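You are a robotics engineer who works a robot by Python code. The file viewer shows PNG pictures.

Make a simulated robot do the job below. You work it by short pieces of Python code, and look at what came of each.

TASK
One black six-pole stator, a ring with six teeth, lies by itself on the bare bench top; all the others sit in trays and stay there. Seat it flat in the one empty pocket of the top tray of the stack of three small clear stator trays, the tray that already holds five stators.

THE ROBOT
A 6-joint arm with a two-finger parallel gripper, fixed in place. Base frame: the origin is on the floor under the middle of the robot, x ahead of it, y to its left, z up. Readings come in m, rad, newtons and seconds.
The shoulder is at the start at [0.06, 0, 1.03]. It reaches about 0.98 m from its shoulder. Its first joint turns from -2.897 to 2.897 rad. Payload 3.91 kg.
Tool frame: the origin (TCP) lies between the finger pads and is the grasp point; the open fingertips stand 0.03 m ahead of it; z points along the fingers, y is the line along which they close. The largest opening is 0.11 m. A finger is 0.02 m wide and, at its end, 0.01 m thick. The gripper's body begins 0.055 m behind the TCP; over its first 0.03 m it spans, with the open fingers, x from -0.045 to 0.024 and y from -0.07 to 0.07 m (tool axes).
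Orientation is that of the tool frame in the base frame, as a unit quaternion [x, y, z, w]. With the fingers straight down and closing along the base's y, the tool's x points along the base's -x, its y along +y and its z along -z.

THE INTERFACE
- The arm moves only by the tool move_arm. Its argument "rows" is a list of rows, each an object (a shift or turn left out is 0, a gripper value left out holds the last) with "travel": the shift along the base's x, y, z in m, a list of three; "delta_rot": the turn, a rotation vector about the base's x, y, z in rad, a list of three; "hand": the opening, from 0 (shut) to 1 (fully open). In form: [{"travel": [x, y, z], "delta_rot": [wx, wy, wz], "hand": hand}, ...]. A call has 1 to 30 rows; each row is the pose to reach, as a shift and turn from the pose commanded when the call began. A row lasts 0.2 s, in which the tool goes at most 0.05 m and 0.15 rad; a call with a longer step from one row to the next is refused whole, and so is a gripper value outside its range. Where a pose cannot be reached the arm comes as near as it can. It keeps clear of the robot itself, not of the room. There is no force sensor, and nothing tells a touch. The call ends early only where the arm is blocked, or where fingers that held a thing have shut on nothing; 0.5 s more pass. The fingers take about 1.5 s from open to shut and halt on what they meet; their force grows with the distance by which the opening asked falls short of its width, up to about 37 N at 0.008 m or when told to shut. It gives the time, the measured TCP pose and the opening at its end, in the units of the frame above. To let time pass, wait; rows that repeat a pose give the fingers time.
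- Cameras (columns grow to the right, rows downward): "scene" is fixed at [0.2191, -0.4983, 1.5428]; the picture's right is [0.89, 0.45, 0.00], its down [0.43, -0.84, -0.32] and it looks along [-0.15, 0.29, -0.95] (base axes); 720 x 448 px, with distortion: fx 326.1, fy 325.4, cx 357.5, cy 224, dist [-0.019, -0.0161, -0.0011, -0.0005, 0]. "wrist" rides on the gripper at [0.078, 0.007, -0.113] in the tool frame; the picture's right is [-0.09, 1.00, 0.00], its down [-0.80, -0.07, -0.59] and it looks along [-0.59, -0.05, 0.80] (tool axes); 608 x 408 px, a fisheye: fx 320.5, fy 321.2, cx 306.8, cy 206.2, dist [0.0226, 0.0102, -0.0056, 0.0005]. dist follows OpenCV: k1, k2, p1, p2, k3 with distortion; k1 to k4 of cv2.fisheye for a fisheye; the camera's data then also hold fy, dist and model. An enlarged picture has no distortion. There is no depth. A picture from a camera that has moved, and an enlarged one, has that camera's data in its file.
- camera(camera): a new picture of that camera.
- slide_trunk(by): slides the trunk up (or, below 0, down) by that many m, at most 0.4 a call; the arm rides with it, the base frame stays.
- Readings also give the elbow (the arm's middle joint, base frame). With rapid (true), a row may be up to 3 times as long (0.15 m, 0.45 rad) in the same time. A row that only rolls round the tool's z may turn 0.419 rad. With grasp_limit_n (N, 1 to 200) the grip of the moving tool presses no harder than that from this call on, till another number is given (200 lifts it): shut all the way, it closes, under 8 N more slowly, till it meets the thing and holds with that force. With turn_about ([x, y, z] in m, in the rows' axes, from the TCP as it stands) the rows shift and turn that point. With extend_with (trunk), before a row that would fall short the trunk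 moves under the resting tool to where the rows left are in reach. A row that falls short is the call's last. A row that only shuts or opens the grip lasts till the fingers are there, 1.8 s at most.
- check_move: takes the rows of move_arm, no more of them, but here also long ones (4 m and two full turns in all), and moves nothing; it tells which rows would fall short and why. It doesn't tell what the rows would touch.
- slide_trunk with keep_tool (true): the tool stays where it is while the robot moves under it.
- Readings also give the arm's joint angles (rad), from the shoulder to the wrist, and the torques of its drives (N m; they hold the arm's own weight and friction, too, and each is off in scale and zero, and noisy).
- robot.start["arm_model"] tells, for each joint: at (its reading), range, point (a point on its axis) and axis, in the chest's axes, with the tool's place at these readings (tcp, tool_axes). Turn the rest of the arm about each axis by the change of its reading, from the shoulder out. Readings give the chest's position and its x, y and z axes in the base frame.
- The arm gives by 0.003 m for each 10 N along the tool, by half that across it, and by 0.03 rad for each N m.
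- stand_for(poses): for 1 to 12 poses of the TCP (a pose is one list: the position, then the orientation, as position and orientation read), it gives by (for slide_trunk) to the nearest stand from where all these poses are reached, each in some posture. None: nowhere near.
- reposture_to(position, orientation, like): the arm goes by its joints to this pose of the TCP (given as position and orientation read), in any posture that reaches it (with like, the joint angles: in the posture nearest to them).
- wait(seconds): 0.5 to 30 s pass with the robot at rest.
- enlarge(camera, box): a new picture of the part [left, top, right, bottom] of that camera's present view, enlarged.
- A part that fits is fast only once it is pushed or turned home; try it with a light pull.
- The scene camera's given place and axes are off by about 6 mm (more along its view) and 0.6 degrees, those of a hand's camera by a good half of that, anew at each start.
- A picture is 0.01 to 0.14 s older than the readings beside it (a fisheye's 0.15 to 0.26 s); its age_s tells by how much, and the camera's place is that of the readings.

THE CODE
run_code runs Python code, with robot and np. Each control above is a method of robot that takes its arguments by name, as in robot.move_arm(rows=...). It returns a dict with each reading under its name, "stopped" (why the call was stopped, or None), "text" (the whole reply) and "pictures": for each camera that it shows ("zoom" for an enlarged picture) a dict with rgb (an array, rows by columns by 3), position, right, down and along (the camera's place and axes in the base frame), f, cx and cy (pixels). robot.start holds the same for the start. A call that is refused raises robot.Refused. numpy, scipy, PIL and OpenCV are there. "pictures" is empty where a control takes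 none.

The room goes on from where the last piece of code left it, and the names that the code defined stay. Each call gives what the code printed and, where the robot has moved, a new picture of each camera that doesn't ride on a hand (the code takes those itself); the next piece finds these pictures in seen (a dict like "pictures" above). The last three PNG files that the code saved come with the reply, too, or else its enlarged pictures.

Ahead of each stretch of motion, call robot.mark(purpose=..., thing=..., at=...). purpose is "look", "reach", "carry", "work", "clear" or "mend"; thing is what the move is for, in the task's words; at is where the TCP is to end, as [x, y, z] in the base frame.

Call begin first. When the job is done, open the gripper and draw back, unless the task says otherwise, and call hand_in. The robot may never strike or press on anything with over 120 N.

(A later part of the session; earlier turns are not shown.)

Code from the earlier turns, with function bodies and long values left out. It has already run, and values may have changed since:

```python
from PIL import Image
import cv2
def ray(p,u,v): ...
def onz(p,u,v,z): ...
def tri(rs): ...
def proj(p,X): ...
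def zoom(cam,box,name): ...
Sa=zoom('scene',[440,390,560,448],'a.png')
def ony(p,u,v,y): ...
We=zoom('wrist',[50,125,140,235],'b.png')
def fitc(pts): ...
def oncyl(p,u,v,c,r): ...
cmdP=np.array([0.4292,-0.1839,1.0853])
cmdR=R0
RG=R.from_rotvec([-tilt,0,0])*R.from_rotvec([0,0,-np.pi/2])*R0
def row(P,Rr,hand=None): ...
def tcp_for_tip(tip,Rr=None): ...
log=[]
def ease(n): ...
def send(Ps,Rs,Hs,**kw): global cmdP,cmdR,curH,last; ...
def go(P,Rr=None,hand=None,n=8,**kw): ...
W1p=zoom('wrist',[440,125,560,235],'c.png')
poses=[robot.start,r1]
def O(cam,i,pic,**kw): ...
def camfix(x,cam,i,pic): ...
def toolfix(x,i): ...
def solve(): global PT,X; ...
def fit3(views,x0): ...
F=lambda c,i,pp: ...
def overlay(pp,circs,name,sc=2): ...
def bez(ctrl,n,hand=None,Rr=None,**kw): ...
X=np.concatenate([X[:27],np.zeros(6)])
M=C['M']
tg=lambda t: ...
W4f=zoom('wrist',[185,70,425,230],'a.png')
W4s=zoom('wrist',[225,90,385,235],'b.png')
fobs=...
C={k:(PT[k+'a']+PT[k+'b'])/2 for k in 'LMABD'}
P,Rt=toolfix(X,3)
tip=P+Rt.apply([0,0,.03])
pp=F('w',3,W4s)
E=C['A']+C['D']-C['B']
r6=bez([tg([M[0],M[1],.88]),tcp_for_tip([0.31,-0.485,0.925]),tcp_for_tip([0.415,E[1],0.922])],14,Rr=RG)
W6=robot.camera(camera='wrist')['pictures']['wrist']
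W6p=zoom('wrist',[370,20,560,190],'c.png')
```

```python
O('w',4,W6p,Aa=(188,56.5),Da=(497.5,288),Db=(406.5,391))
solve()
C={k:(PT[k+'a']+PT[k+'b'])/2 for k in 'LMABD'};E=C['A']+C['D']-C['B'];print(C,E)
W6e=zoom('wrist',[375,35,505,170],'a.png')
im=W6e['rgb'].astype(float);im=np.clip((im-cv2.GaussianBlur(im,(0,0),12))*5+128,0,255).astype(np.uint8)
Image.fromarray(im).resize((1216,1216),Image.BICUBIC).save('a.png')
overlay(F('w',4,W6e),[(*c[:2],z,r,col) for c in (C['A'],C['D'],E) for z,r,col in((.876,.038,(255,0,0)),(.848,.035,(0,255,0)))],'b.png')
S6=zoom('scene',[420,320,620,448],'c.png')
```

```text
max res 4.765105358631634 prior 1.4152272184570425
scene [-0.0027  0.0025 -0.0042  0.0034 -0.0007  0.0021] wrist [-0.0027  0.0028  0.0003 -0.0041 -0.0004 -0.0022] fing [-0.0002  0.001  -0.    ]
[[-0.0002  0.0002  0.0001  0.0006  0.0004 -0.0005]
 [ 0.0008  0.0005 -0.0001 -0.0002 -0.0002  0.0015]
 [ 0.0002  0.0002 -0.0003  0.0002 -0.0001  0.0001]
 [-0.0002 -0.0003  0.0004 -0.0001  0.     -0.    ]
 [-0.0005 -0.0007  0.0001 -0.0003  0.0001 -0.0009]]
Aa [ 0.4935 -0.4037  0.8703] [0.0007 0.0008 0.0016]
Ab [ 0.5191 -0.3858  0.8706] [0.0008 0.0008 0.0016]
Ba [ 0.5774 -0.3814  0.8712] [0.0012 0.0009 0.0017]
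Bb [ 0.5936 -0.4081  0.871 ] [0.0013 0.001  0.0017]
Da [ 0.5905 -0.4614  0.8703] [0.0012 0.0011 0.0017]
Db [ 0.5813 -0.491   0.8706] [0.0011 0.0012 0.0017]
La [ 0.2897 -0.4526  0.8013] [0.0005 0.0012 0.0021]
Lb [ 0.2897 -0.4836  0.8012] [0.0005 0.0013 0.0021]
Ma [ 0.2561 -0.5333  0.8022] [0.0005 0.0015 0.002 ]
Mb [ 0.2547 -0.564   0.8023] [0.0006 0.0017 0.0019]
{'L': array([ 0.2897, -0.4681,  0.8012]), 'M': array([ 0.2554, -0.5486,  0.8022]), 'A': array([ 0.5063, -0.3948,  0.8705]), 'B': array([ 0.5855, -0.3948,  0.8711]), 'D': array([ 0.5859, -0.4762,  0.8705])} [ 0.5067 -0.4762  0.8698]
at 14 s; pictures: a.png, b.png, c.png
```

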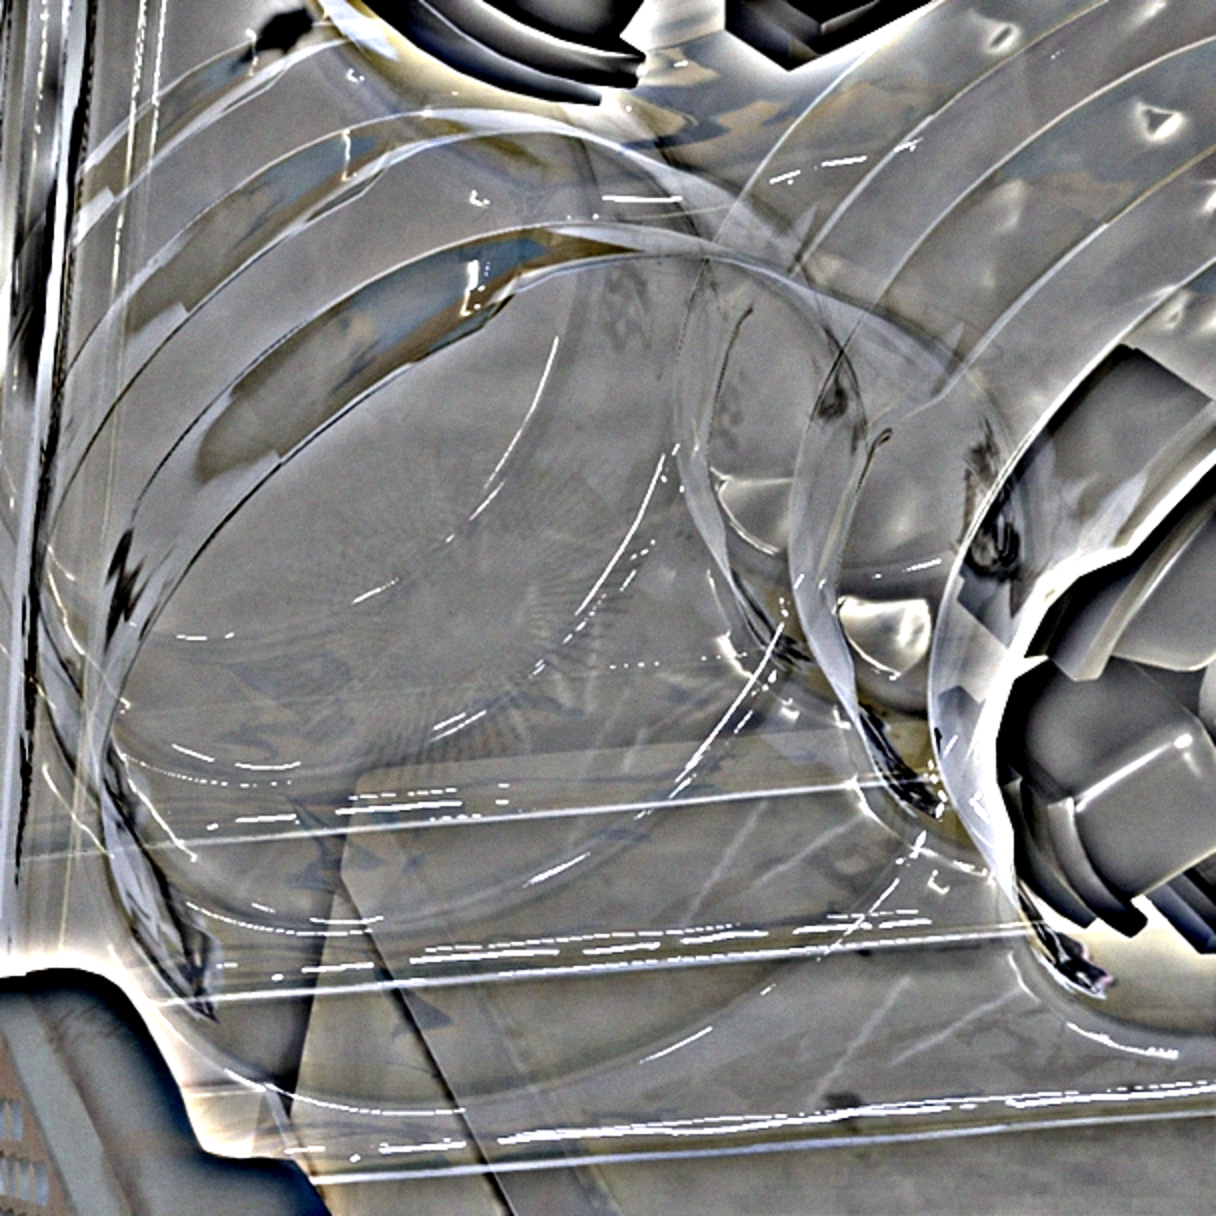

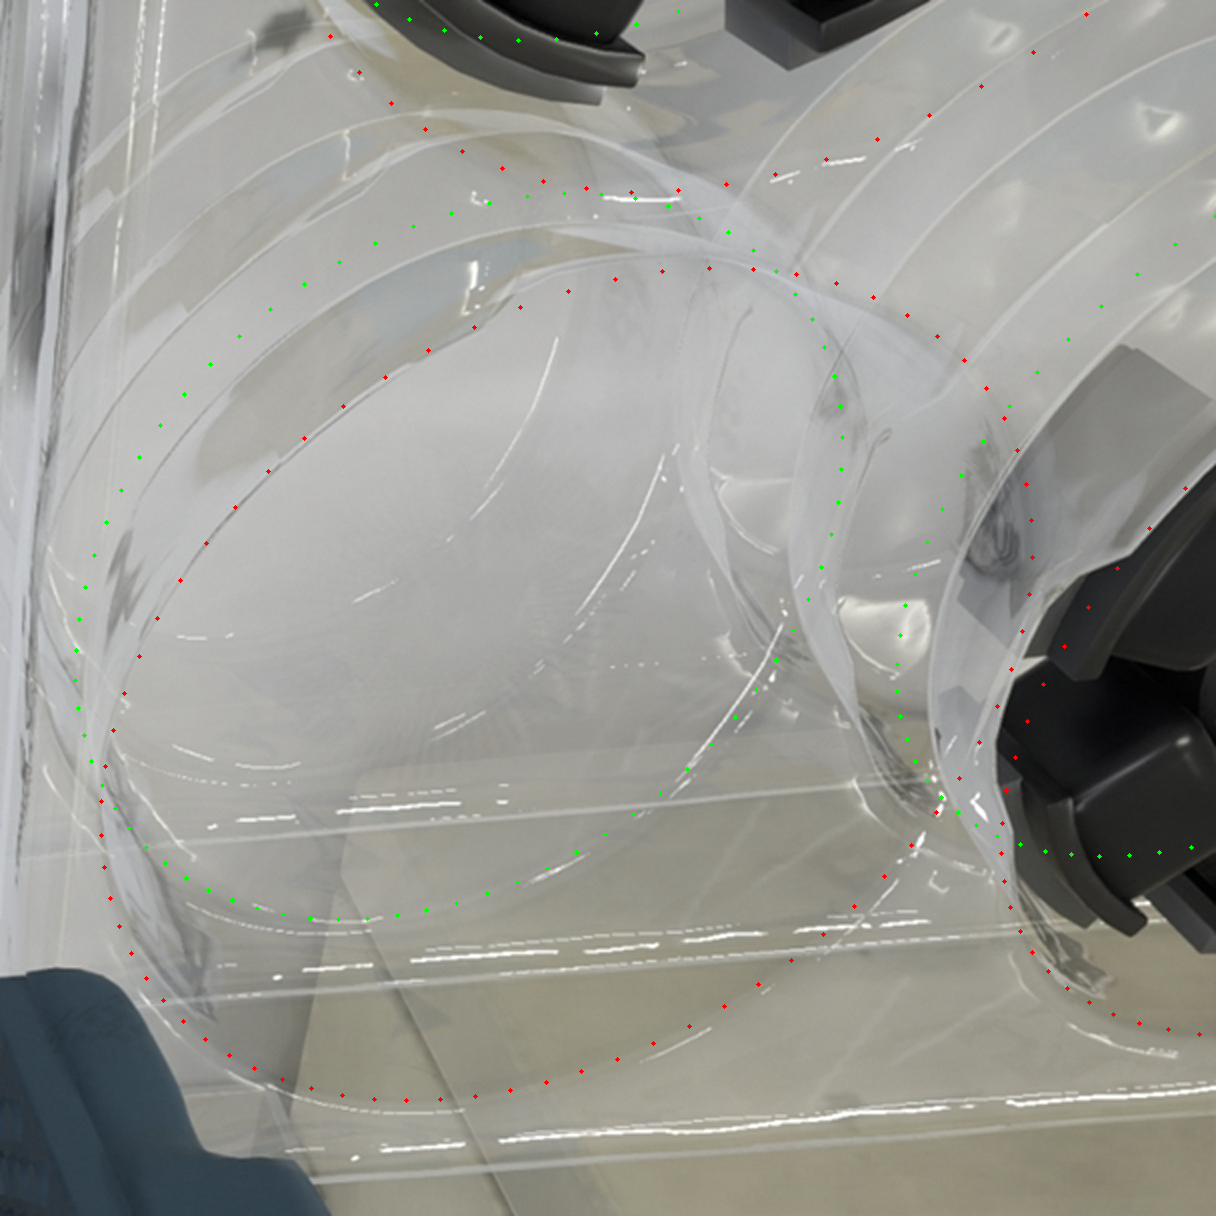

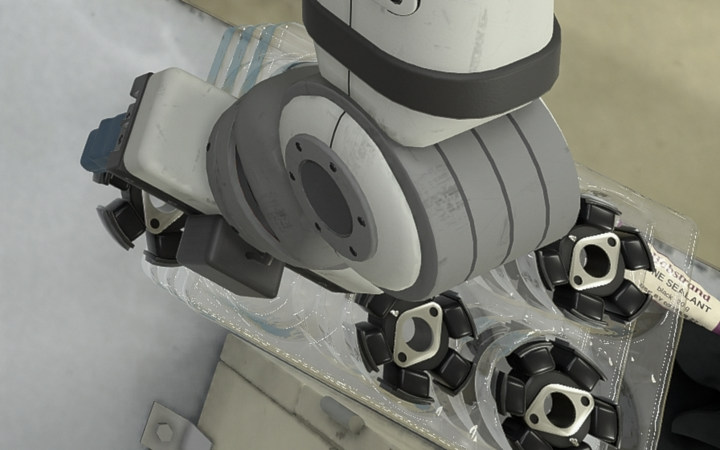

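```python
def line_yz(items):
    A=[];b=[]
    for pp,uv in items:
        o,d=ray(pp,*uv);n=np.array([d[2],-d[1]]);n/=np.linalg.norm(n);A.append(n);b.append(n@o[1:])
    return np.linalg.lstsq(np.array(A),np.array(b),rcond=None)[0]
for uv in [(250,208),(400,293),(560,381),(400,298)]:print(onz(F('s',0,Sa),*uv,.877))
for uv in [(255,570),(430,556),(600,543),(200,588),(600,557)]:print(uv,[ony(F('w',4,W6e),*uv,y)[2].round(4) for y in (-.520,-.522,-.524)])
v6=[(u/2,v/2) for u,v in [(200,1047),(300,1097),(420,1112),(675,1045),(770,990),(860,918),(915,848)]]
print(fit3([(F('w',4,W6e),v6),(F('w',1,W1p),[(330,414),(370,388),(300,428)]),(F('w',0,We),[(157,240),(170,277),(255,360),(290,375),(325,386)])],[.5065,-.4765,.876,.039]))
# rim highlights of A and E along the line between their centres give height for a given radius
for z in (.874,.877,.88):
    print(z,fitc([onz(F('w',4,W6e),*q,z) for q in v6]),[np.linalg.norm(onz(F('w',4,W6e),u/2,v/2,z)[:2]-E[:2]).round(4) for u,v in [(420,1112),(770,990),(915,848),(280,462),(400,368),(170,595),(700,257)]])
P,Rt=toolfix(X,3)
pp=F('w',3,dict(W4s));h=(onz(pp,278,256.5,C['M'][2])+onz(pp,301.5,434,C['M'][2]))/2
held=Rt.inv().apply(h-P);print('held in tool',held,RG.apply(held))
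for c_,m_ in log:print(m_-c_)
```

```text
[ 0.4843 -0.5201  0.877 ]
[ 0.5333 -0.5208  0.877 ]
[ 0.584  -0.5208  0.877 ]
[ 0.5337 -0.5221  0.877 ]
(255, 570) [np.float64(0.8762), np.float64(0.8738), np.float64(0.8714)]
(430, 556) [np.float64(0.8761), np.float64(0.8737), np.float64(0.8713)]
(600, 543) [np.float64(0.8762), np.float64(0.8738), np.float64(0.8714)]
(200, 588) [np.float64(0.8805), np.float64(0.8781), np.float64(0.8758)]
(600, 557) [np.float64(0.8805), np.float64(0.8781), np.float64(0.8758)]
(array([ 0.506 , -0.4765,  0.8793,  0.0367]), np.float64(0.5492018472933389))
0.874 (array([ 0.5082, -0.4792,  0.0383]), np.float64(0.0003780622016525126)) [np.float64(0.0411), np.float64(0.0416), np.float64(0.0404), np.float64(0.0367), np.float64(0.0368), np.float64(0.0371), np.float64(0.0381)]
0.877 (array([ 0.5068, -0.4774,  0.0376]), np.float64(0.0003715392589240252)) [np.float64(0.0388), np.float64(0.0387), np.float64(0.0378), np.float64(0.0383), np.float64(0.0384), np.float64(0.0384), np.float64(0.0391)]
0.88 (array([ 0.5054, -0.4756,  0.037 ]), np.float64(0.0003650163161368139)) [np.float64(0.0365), np.float64(0.0357), np.float64(0.0352), np.float64(0.0399), np.float64(0.0399), np.float64(0.0398), np.float64(0.0401)]
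held in tool [-0.0008  0.0003  0.0193] [ 0.0003 -0.0041 -0.0189]
[ 0.0007 -0.0015 -0.0009]
[ 0.0007 -0.0008  0.0012]
[ 0.0004  0.0001 -0.0009]
[-0.0002 -0.0012 -0.0003]
[ 0.001  -0.0004 -0.0005]
at 14 s; pictures: none, as the robot has not moved
```

```python
goal=np.array([0.5059,-0.4719,0.9102])
robot.mark(purpose='carry',thing='stator to the empty pocket of the top tray',at=goal.tolist())
r7=bez([[0.49,goal[1],0.952],[goal[0],goal[1],0.95],goal+[0,0,0.017]],9)
poses.append(r7);X=np.concatenate([X[:15+6*5],np.zeros(6)])
W7=robot.camera(camera='wrist')['pictures']['wrist']
Image.fromarray(W7['rgb']).resize((1216,816),Image.LANCZOS).save('a.png')
W7f=zoom('wrist',[200,50,405,240],'b.png')
overlay(F('w',5,W7f),[(.5066,-.4767,.877,.0385,(255,0,0))],'b.png')
W7d=zoom('wrist',[370,50,520,200],'c.png')
```

```text
clock: 16.3
position: [0.5077, -0.4728, 0.9273]
orientation: [0.706, 0.703, -0.062, 0.06]
grip_width: 0.0692
joint angles: [0.773, 0.733, 0.0, 1.419, -0.164, 0.874, 0.899]
joint torques: [1.09, -22.1, 0.97, -8.72, -0.31, -0.12, 0.12]
elbow: [0.2717, -0.2054, 1.3003]
joints allow a turn about the tool's z of: [2.094, -3.84]
trunk travel left (down, up): [-0.455, 0.155]
chest position: [-0.0001, -0.0007, 1.0302]
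chest axes: [[1.0, -0.0001, -0.0003], [0.0001, 1.0, 0.0002], [0.0003, -0.0002, 1.0]]
cmd [ 0.5059 -0.4719  0.9272] stopped None
at 16 s; pictures: scene, a.png, b.png, c.png
```

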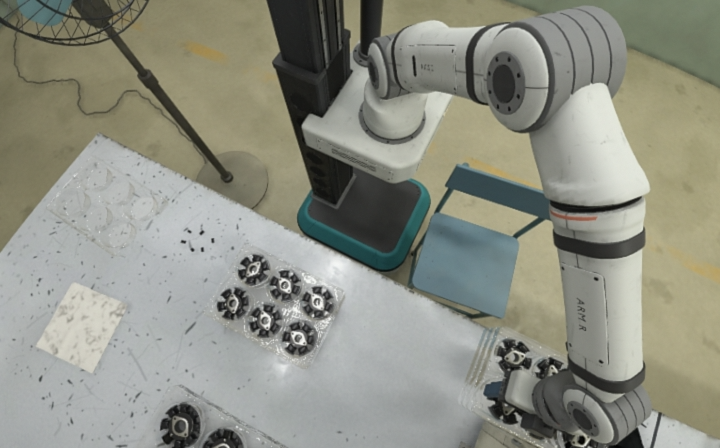

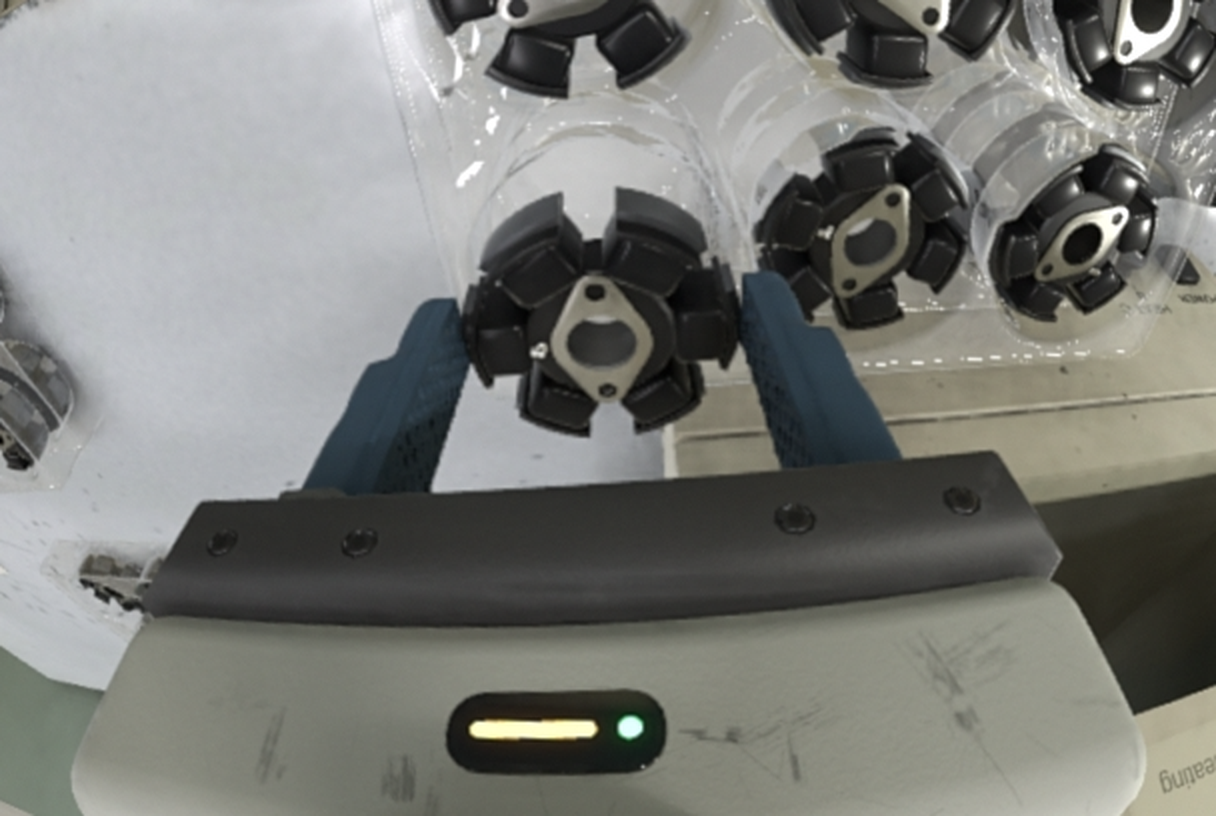

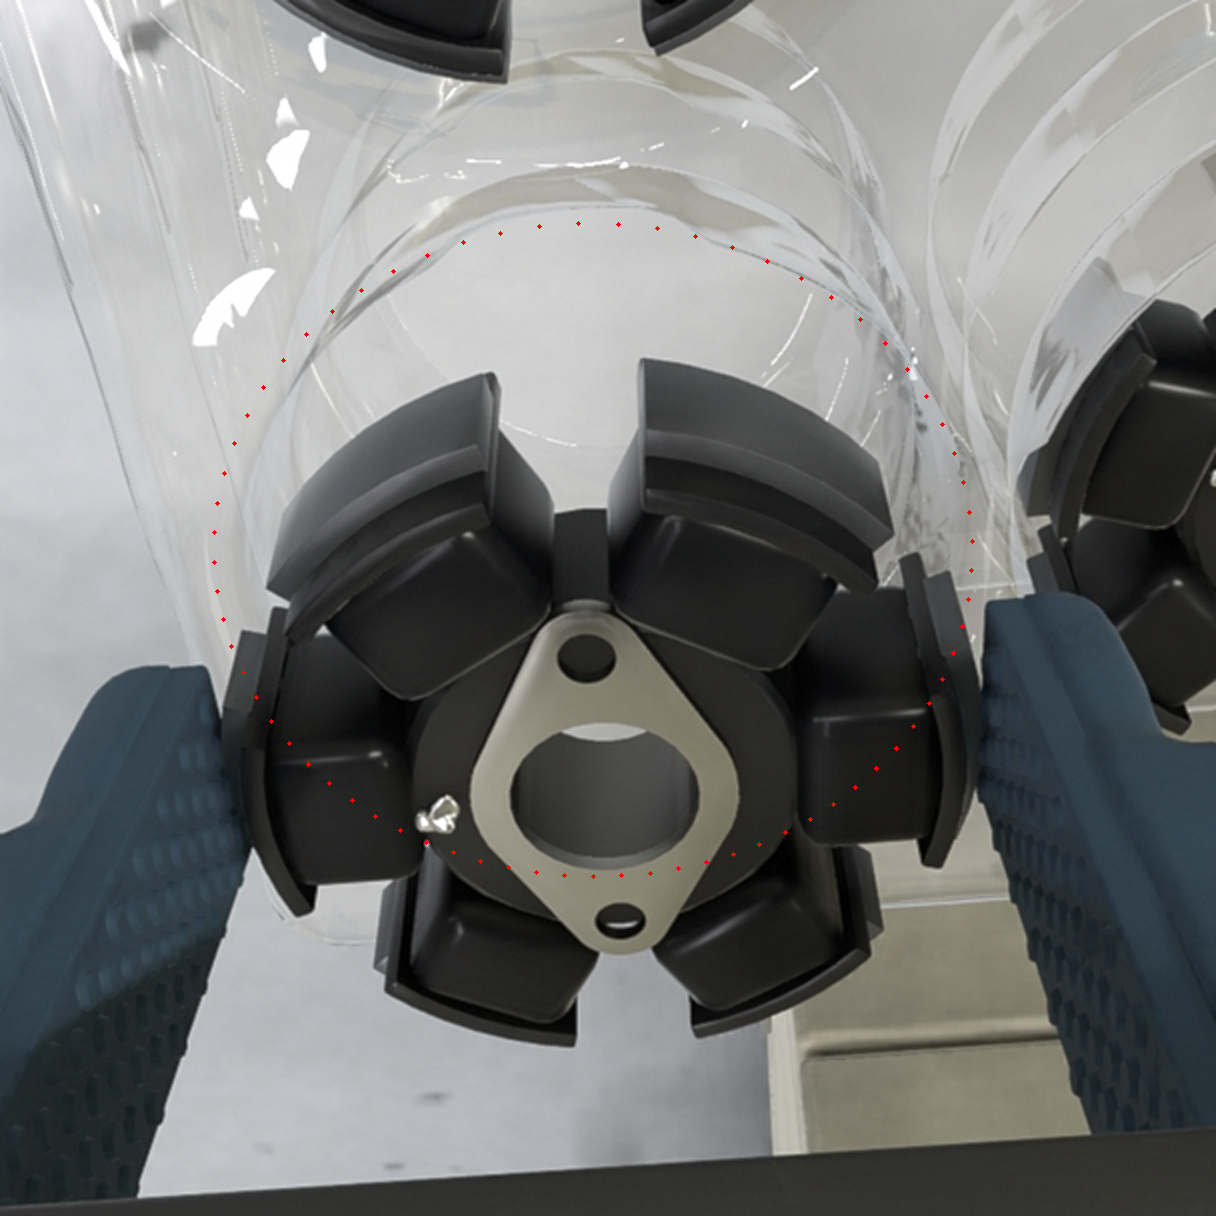

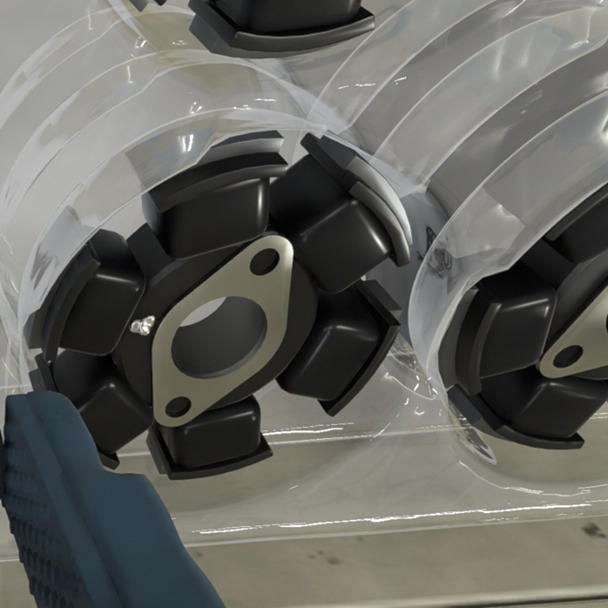

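```python
O('w',5,W7d,Da=(264.5,262),Db=(178,407.5))
O('w',5,W7,Aa=(258.5,3.3),Bb=(465.5,8))
solve()
C={k:(PT[k+'a']+PT[k+'b'])/2 for k in 'LMABD'};E=C['A']+C['D']-C['B'];print(C,E)
P,Rt=toolfix(X,3)
pp=F('w',3,dict(W4s));h=(onz(pp,278,256.5,C['M'][2])+onz(pp,301.5,434,C['M'][2]))/2
held=Rt.inv().apply(h-P)
P,Rt=toolfix(X,5);now=P+Rt.apply(held);print('held now',now,'E-now',E-now,'low corner',P+Rt.apply([.01,.04,.03]))
```

```text
max res 4.789008162041985 prior 1.305797405932951
scene [-0.0031  0.0022 -0.0033  0.0029 -0.001   0.0019] wrist [-0.0029  0.0027  0.0005 -0.0041 -0.0002 -0.0023] fing [-0.0002  0.0009 -0.    ]
[[-0.0001  0.0004  0.0002  0.0006  0.0003 -0.0006]
 [ 0.0009  0.0005 -0.0002 -0.0002 -0.0003  0.0015]
 [ 0.0002  0.0002 -0.0004  0.0002 -0.0001  0.0001]
 [-0.0002 -0.0004  0.0004 -0.0001  0.     -0.    ]
 [-0.0002 -0.0009  0.0001 -0.0003  0.0001 -0.0011]
 [-0.0005  0.0001 -0.0001  0.0001  0.0002  0.0003]]
Aa [ 0.4941 -0.4041  0.8694] [0.0005 0.0007 0.0013]
Ab [ 0.5196 -0.3862  0.8698] [0.0006 0.0008 0.0014]
Ba [ 0.5782 -0.3818  0.8704] [0.001  0.0008 0.0015]
Bb [ 0.5943 -0.4086  0.8702] [0.001  0.0008 0.0015]
Da [ 0.5913 -0.462   0.8696] [0.0009 0.0009 0.0015]
Db [ 0.5821 -0.4917  0.8697] [0.0008 0.001  0.0014]
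La [ 0.2897 -0.4531  0.8003] [0.0005 0.0011 0.0019]
Lb [ 0.2897 -0.4842  0.8002] [0.0005 0.0012 0.0019]
Ma [ 0.2559 -0.534   0.8014] [0.0005 0.0013 0.0018]
Mb [ 0.2546 -0.5649  0.8015] [0.0005 0.0015 0.0018]
{'L': array([ 0.2897, -0.4687,  0.8002]), 'M': array([ 0.2553, -0.5494,  0.8014]), 'A': array([ 0.5069, -0.3952,  0.8696]), 'B': array([ 0.5862, -0.3952,  0.8703]), 'D': array([ 0.5867, -0.4769,  0.8697])} [ 0.5074 -0.4768  0.869 ]
held now [ 0.5073 -0.4774  0.9075] E-now [ 0.      0.0006 -0.0385] low corner [ 0.5471 -0.4681  0.8959]
at 16 s; pictures: none, as the robot has not moved
```

```python
r8=go(cmdP+[0,0.0006,-0.0177],n=5)
W8f=zoom('wrist',[185,50,425,240],'a.png')
W8s=zoom('wrist',[225,90,385,235],'b.png')
S8=zoom('scene',[450,310,660,448],'c.png')
```

```text
clock: 17.7
position: [0.507, -0.4712, 0.9087]
orientation: [0.706, 0.703, -0.063, 0.06]
grip_width: 0.0692
joint angles: [0.771, 0.754, 0.0, 1.436, -0.171, 0.84, 0.909]
joint torques: [1.62, -21.47, 0.93, -7.16, -0.37, 0.06, 0.1]
elbow: [0.2742, -0.2106, 1.2944]
joints allow a turn about the tool's z of: [2.094, -3.84]
trunk travel left (down, up): [-0.455, 0.155]
chest position: [-0.0001, -0.0006, 1.0302]
chest axes: [[1.0, -0.0001, -0.0003], [0.0001, 1.0, 0.0001], [0.0003, -0.0001, 1.0]]
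cmd [ 0.5059 -0.4713  0.9095] stopped None
at 18 s; pictures: scene, a.png, b.png, c.png
```

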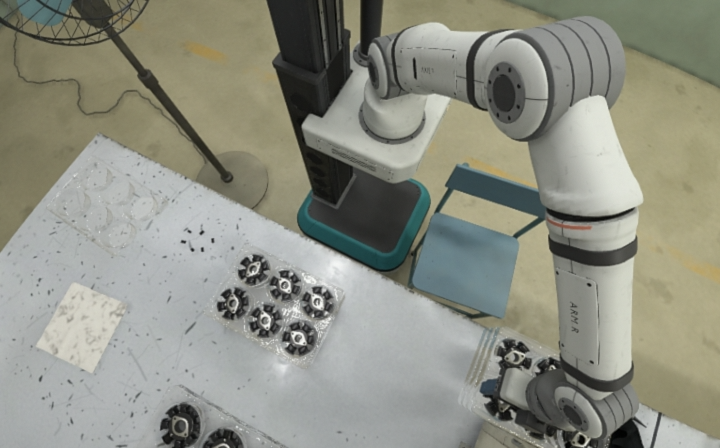

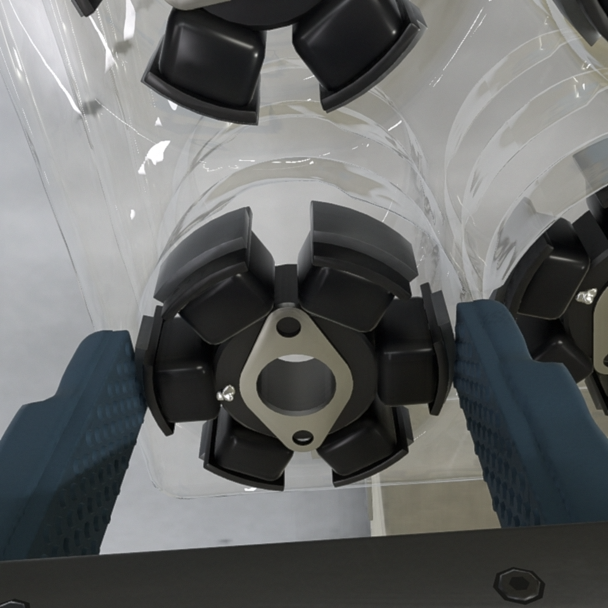

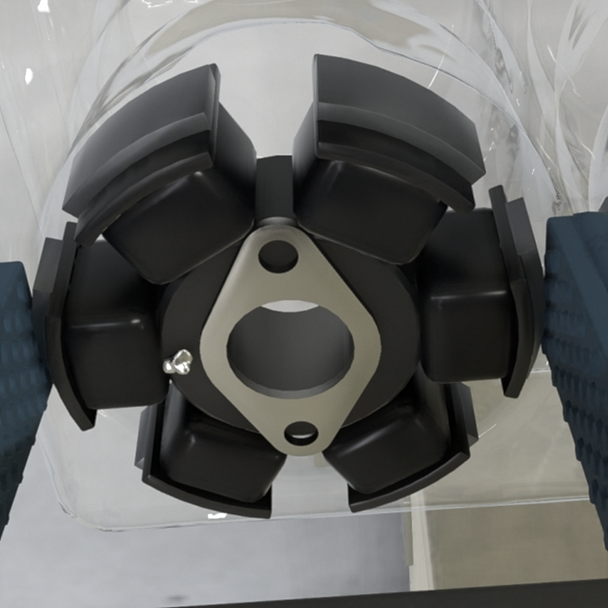

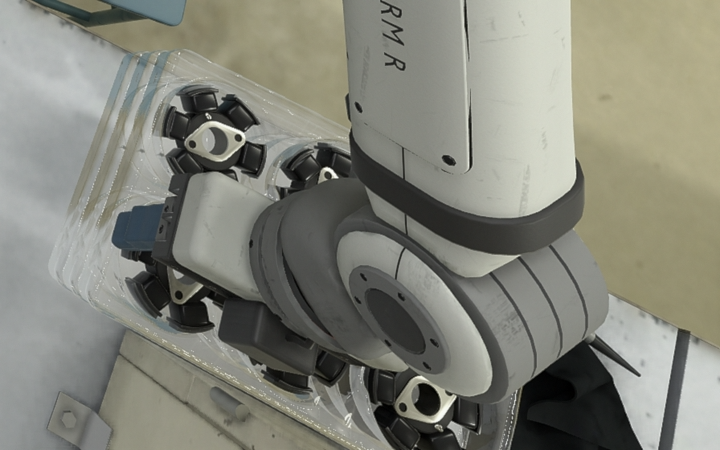

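```python
robot.mark(purpose='clear',thing='stator in the pocket of the top tray',at=[0.47,-0.42,1.02])
r9=send([cmdP],[cmdR],[0.72])
W9f=zoom('wrist',[185,20,520,240],'a.png')
W9s=zoom('wrist',[225,65,385,215],'b.png')
```

```text
clock: 18.5
position: [0.507, -0.4711, 0.9087]
orientation: [0.706, 0.703, -0.063, 0.06]
grip_width: 0.0792
joint angles: [0.771, 0.754, 0.0, 1.436, -0.171, 0.84, 0.909]
joint torques: [1.34, -20.92, 0.98, -7.35, -0.33, 0.04, 0.07]
elbow: [0.2742, -0.2106, 1.2944]
joints allow a turn about the tool's z of: [2.094, -3.84]
trunk travel left (down, up): [-0.455, 0.155]
chest position: [-0.0002, -0.0005, 1.0302]
chest axes: [[1.0, -0.0001, -0.0002], [0.0001, 1.0, 0.0], [0.0002, 0.0, 1.0]]
cmd [ 0.5059 -0.4713  0.9095] stopped None
at 19 s; pictures: scene, a.png, b.png
```

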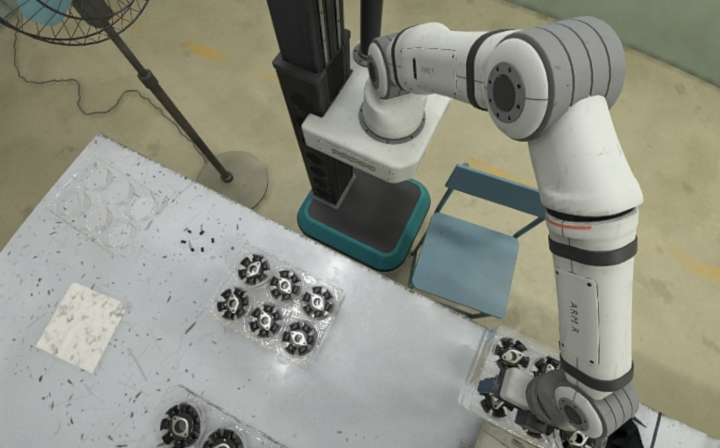

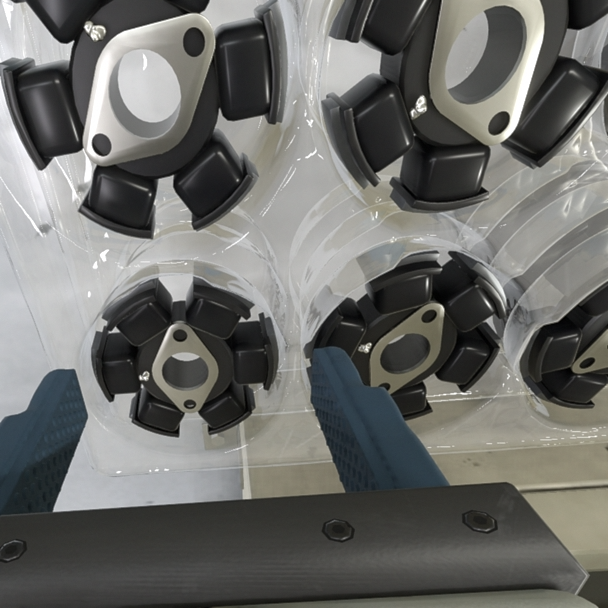

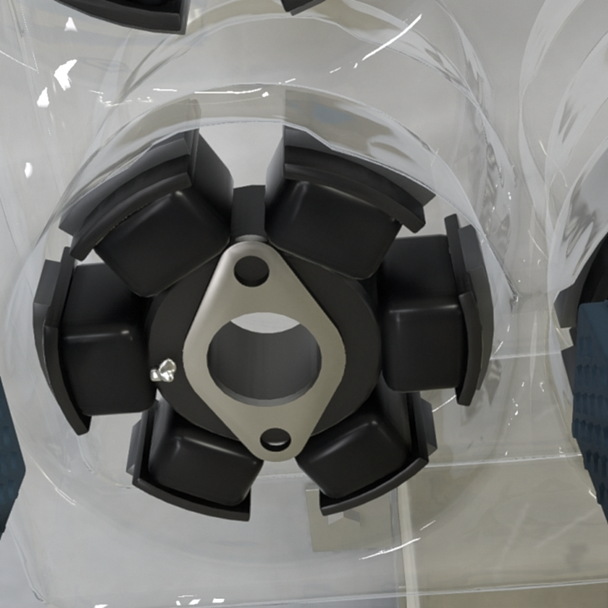

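```python
from math import comb
pts=np.array([cmdP,cmdP+[0,0,0.06],[0.48,-0.44,1.0],[0.42,-0.39,1.02]]);s=ease(10)
robot.mark(purpose='clear',thing='stator in the pocket of the top tray',at=pts[-1].tolist())
Ps=[sum(comb(3,i)*k**i*(1-k)**(3-i)*pts[i] for i in range(4)) for k in s]
r10=send(Ps,[cmdR]*10,[0.72+0.28*np.clip((k-.2)/.8,0,1) for k in s])
W10=robot.camera(camera='wrist')['pictures']['wrist']
u,v=proj(W10,[.545,-.44,.87])[0]
W10t=zoom('wrist',[int(u-115),int(v-95),int(u+100),int(v+80)],'a.png')
S10=zoom('scene',[450,310,660,448],'b.png')
S10p=zoom('scene',[455,350,565,430],'c.png')
```

```text
clock: 21.0
position: [0.4211, -0.3911, 1.0185]
orientation: [0.705, 0.704, -0.062, 0.062]
grip_width: 0.1089
joint angles: [0.777, 0.356, 0.0, 1.796, -0.164, 0.869, 0.892]
joint torques: [0.7, -14.23, 1.03, -8.04, -0.28, 0.07, 0.12]
elbow: [0.1847, -0.1241, 1.3901]
joints allow a turn about the tool's z of: [2.094, -3.84]
trunk travel left (down, up): [-0.455, 0.155]
chest position: [-0.0002, -0.0006, 1.0302]
chest axes: [[1.0, -0.0001, -0.0002], [0.0001, 1.0, 0.0001], [0.0002, -0.0001, 1.0]]
cmd [ 0.42 -0.39  1.02] stopped None
at 21 s; pictures: scene, a.png, b.png, c.png
```

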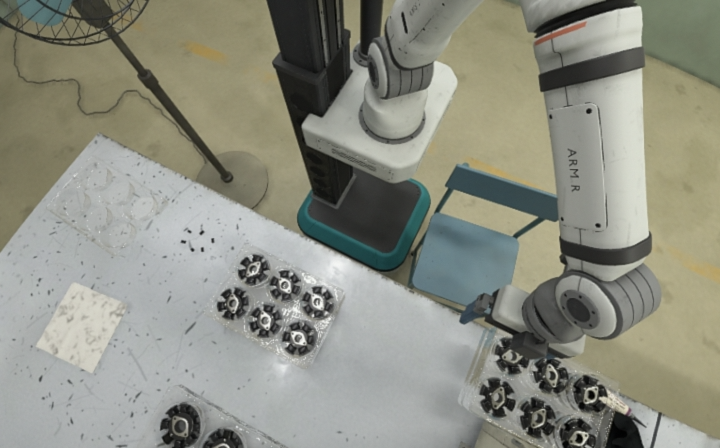

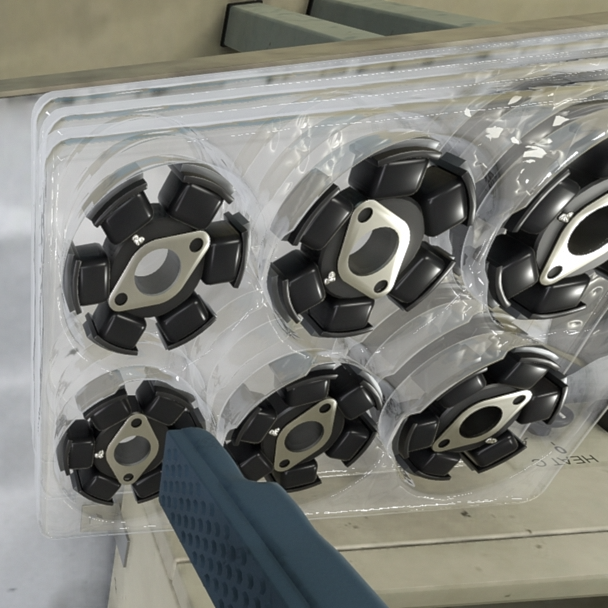

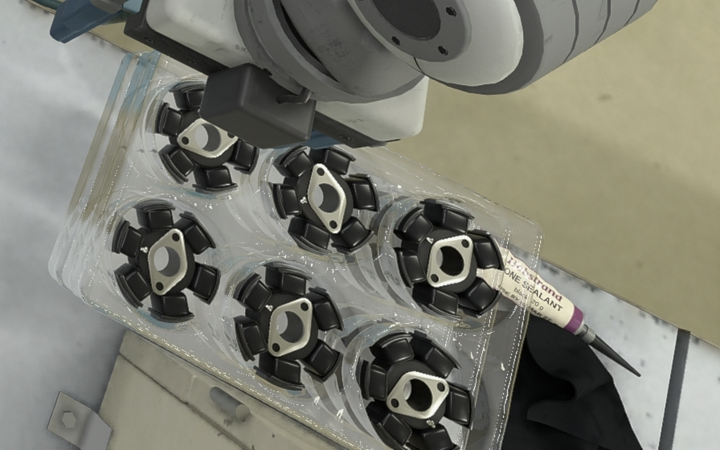

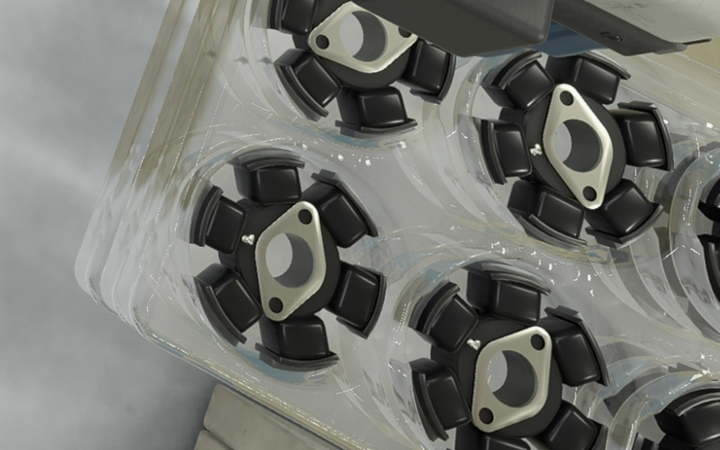

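```python
poses.append(r10);X=np.concatenate([X[:15+6*6],np.zeros(6)])
ps=F('s',0,S10p);pw=F('w',6,W10t)
for n,a,b in [('Ea',(305.5,215.5),(136,422)),('Eb',(276.5,304.5),(128,477)),('Esolder',(248,239),(99,455)),('Da',(537.5,341.5),(326,408)),('Db',(486.5,415.5),(284,464)),('Dsolder',(473,344),(274,432)),('Ba',(566.5,98),(365,215)),('Bb',(589,194),(379.5,286)),('Aa',(322,42),(121,299))]:
    print(n,tri([ray(ps,*a),ray(pw,*b)])[0],PT.get(n))
```

```text
Ea [ 0.5025 -0.4612  0.8695] None
Eb [ 0.5025 -0.4923  0.8696] None
Esolder [ 0.4869 -0.4775  0.8698] None
Da [ 0.5868 -0.462   0.8698] [ 0.5913 -0.462   0.8696]
Db [ 0.5771 -0.4916  0.8701] [ 0.5821 -0.4917  0.8697]
Dsolder [ 0.5672 -0.4729  0.8695] None
Ba [ 0.5735 -0.382   0.8704] [ 0.5782 -0.3818  0.8704]
Bb [ 0.5897 -0.4087  0.8694] [ 0.5943 -0.4086  0.8702]
Aa [ 0.4895 -0.4042  0.8695] [ 0.4941 -0.4041  0.8694]
at 21 s; pictures: none, as the robot has not moved
```

Request:
hand_in()

```text
Handed in.
```

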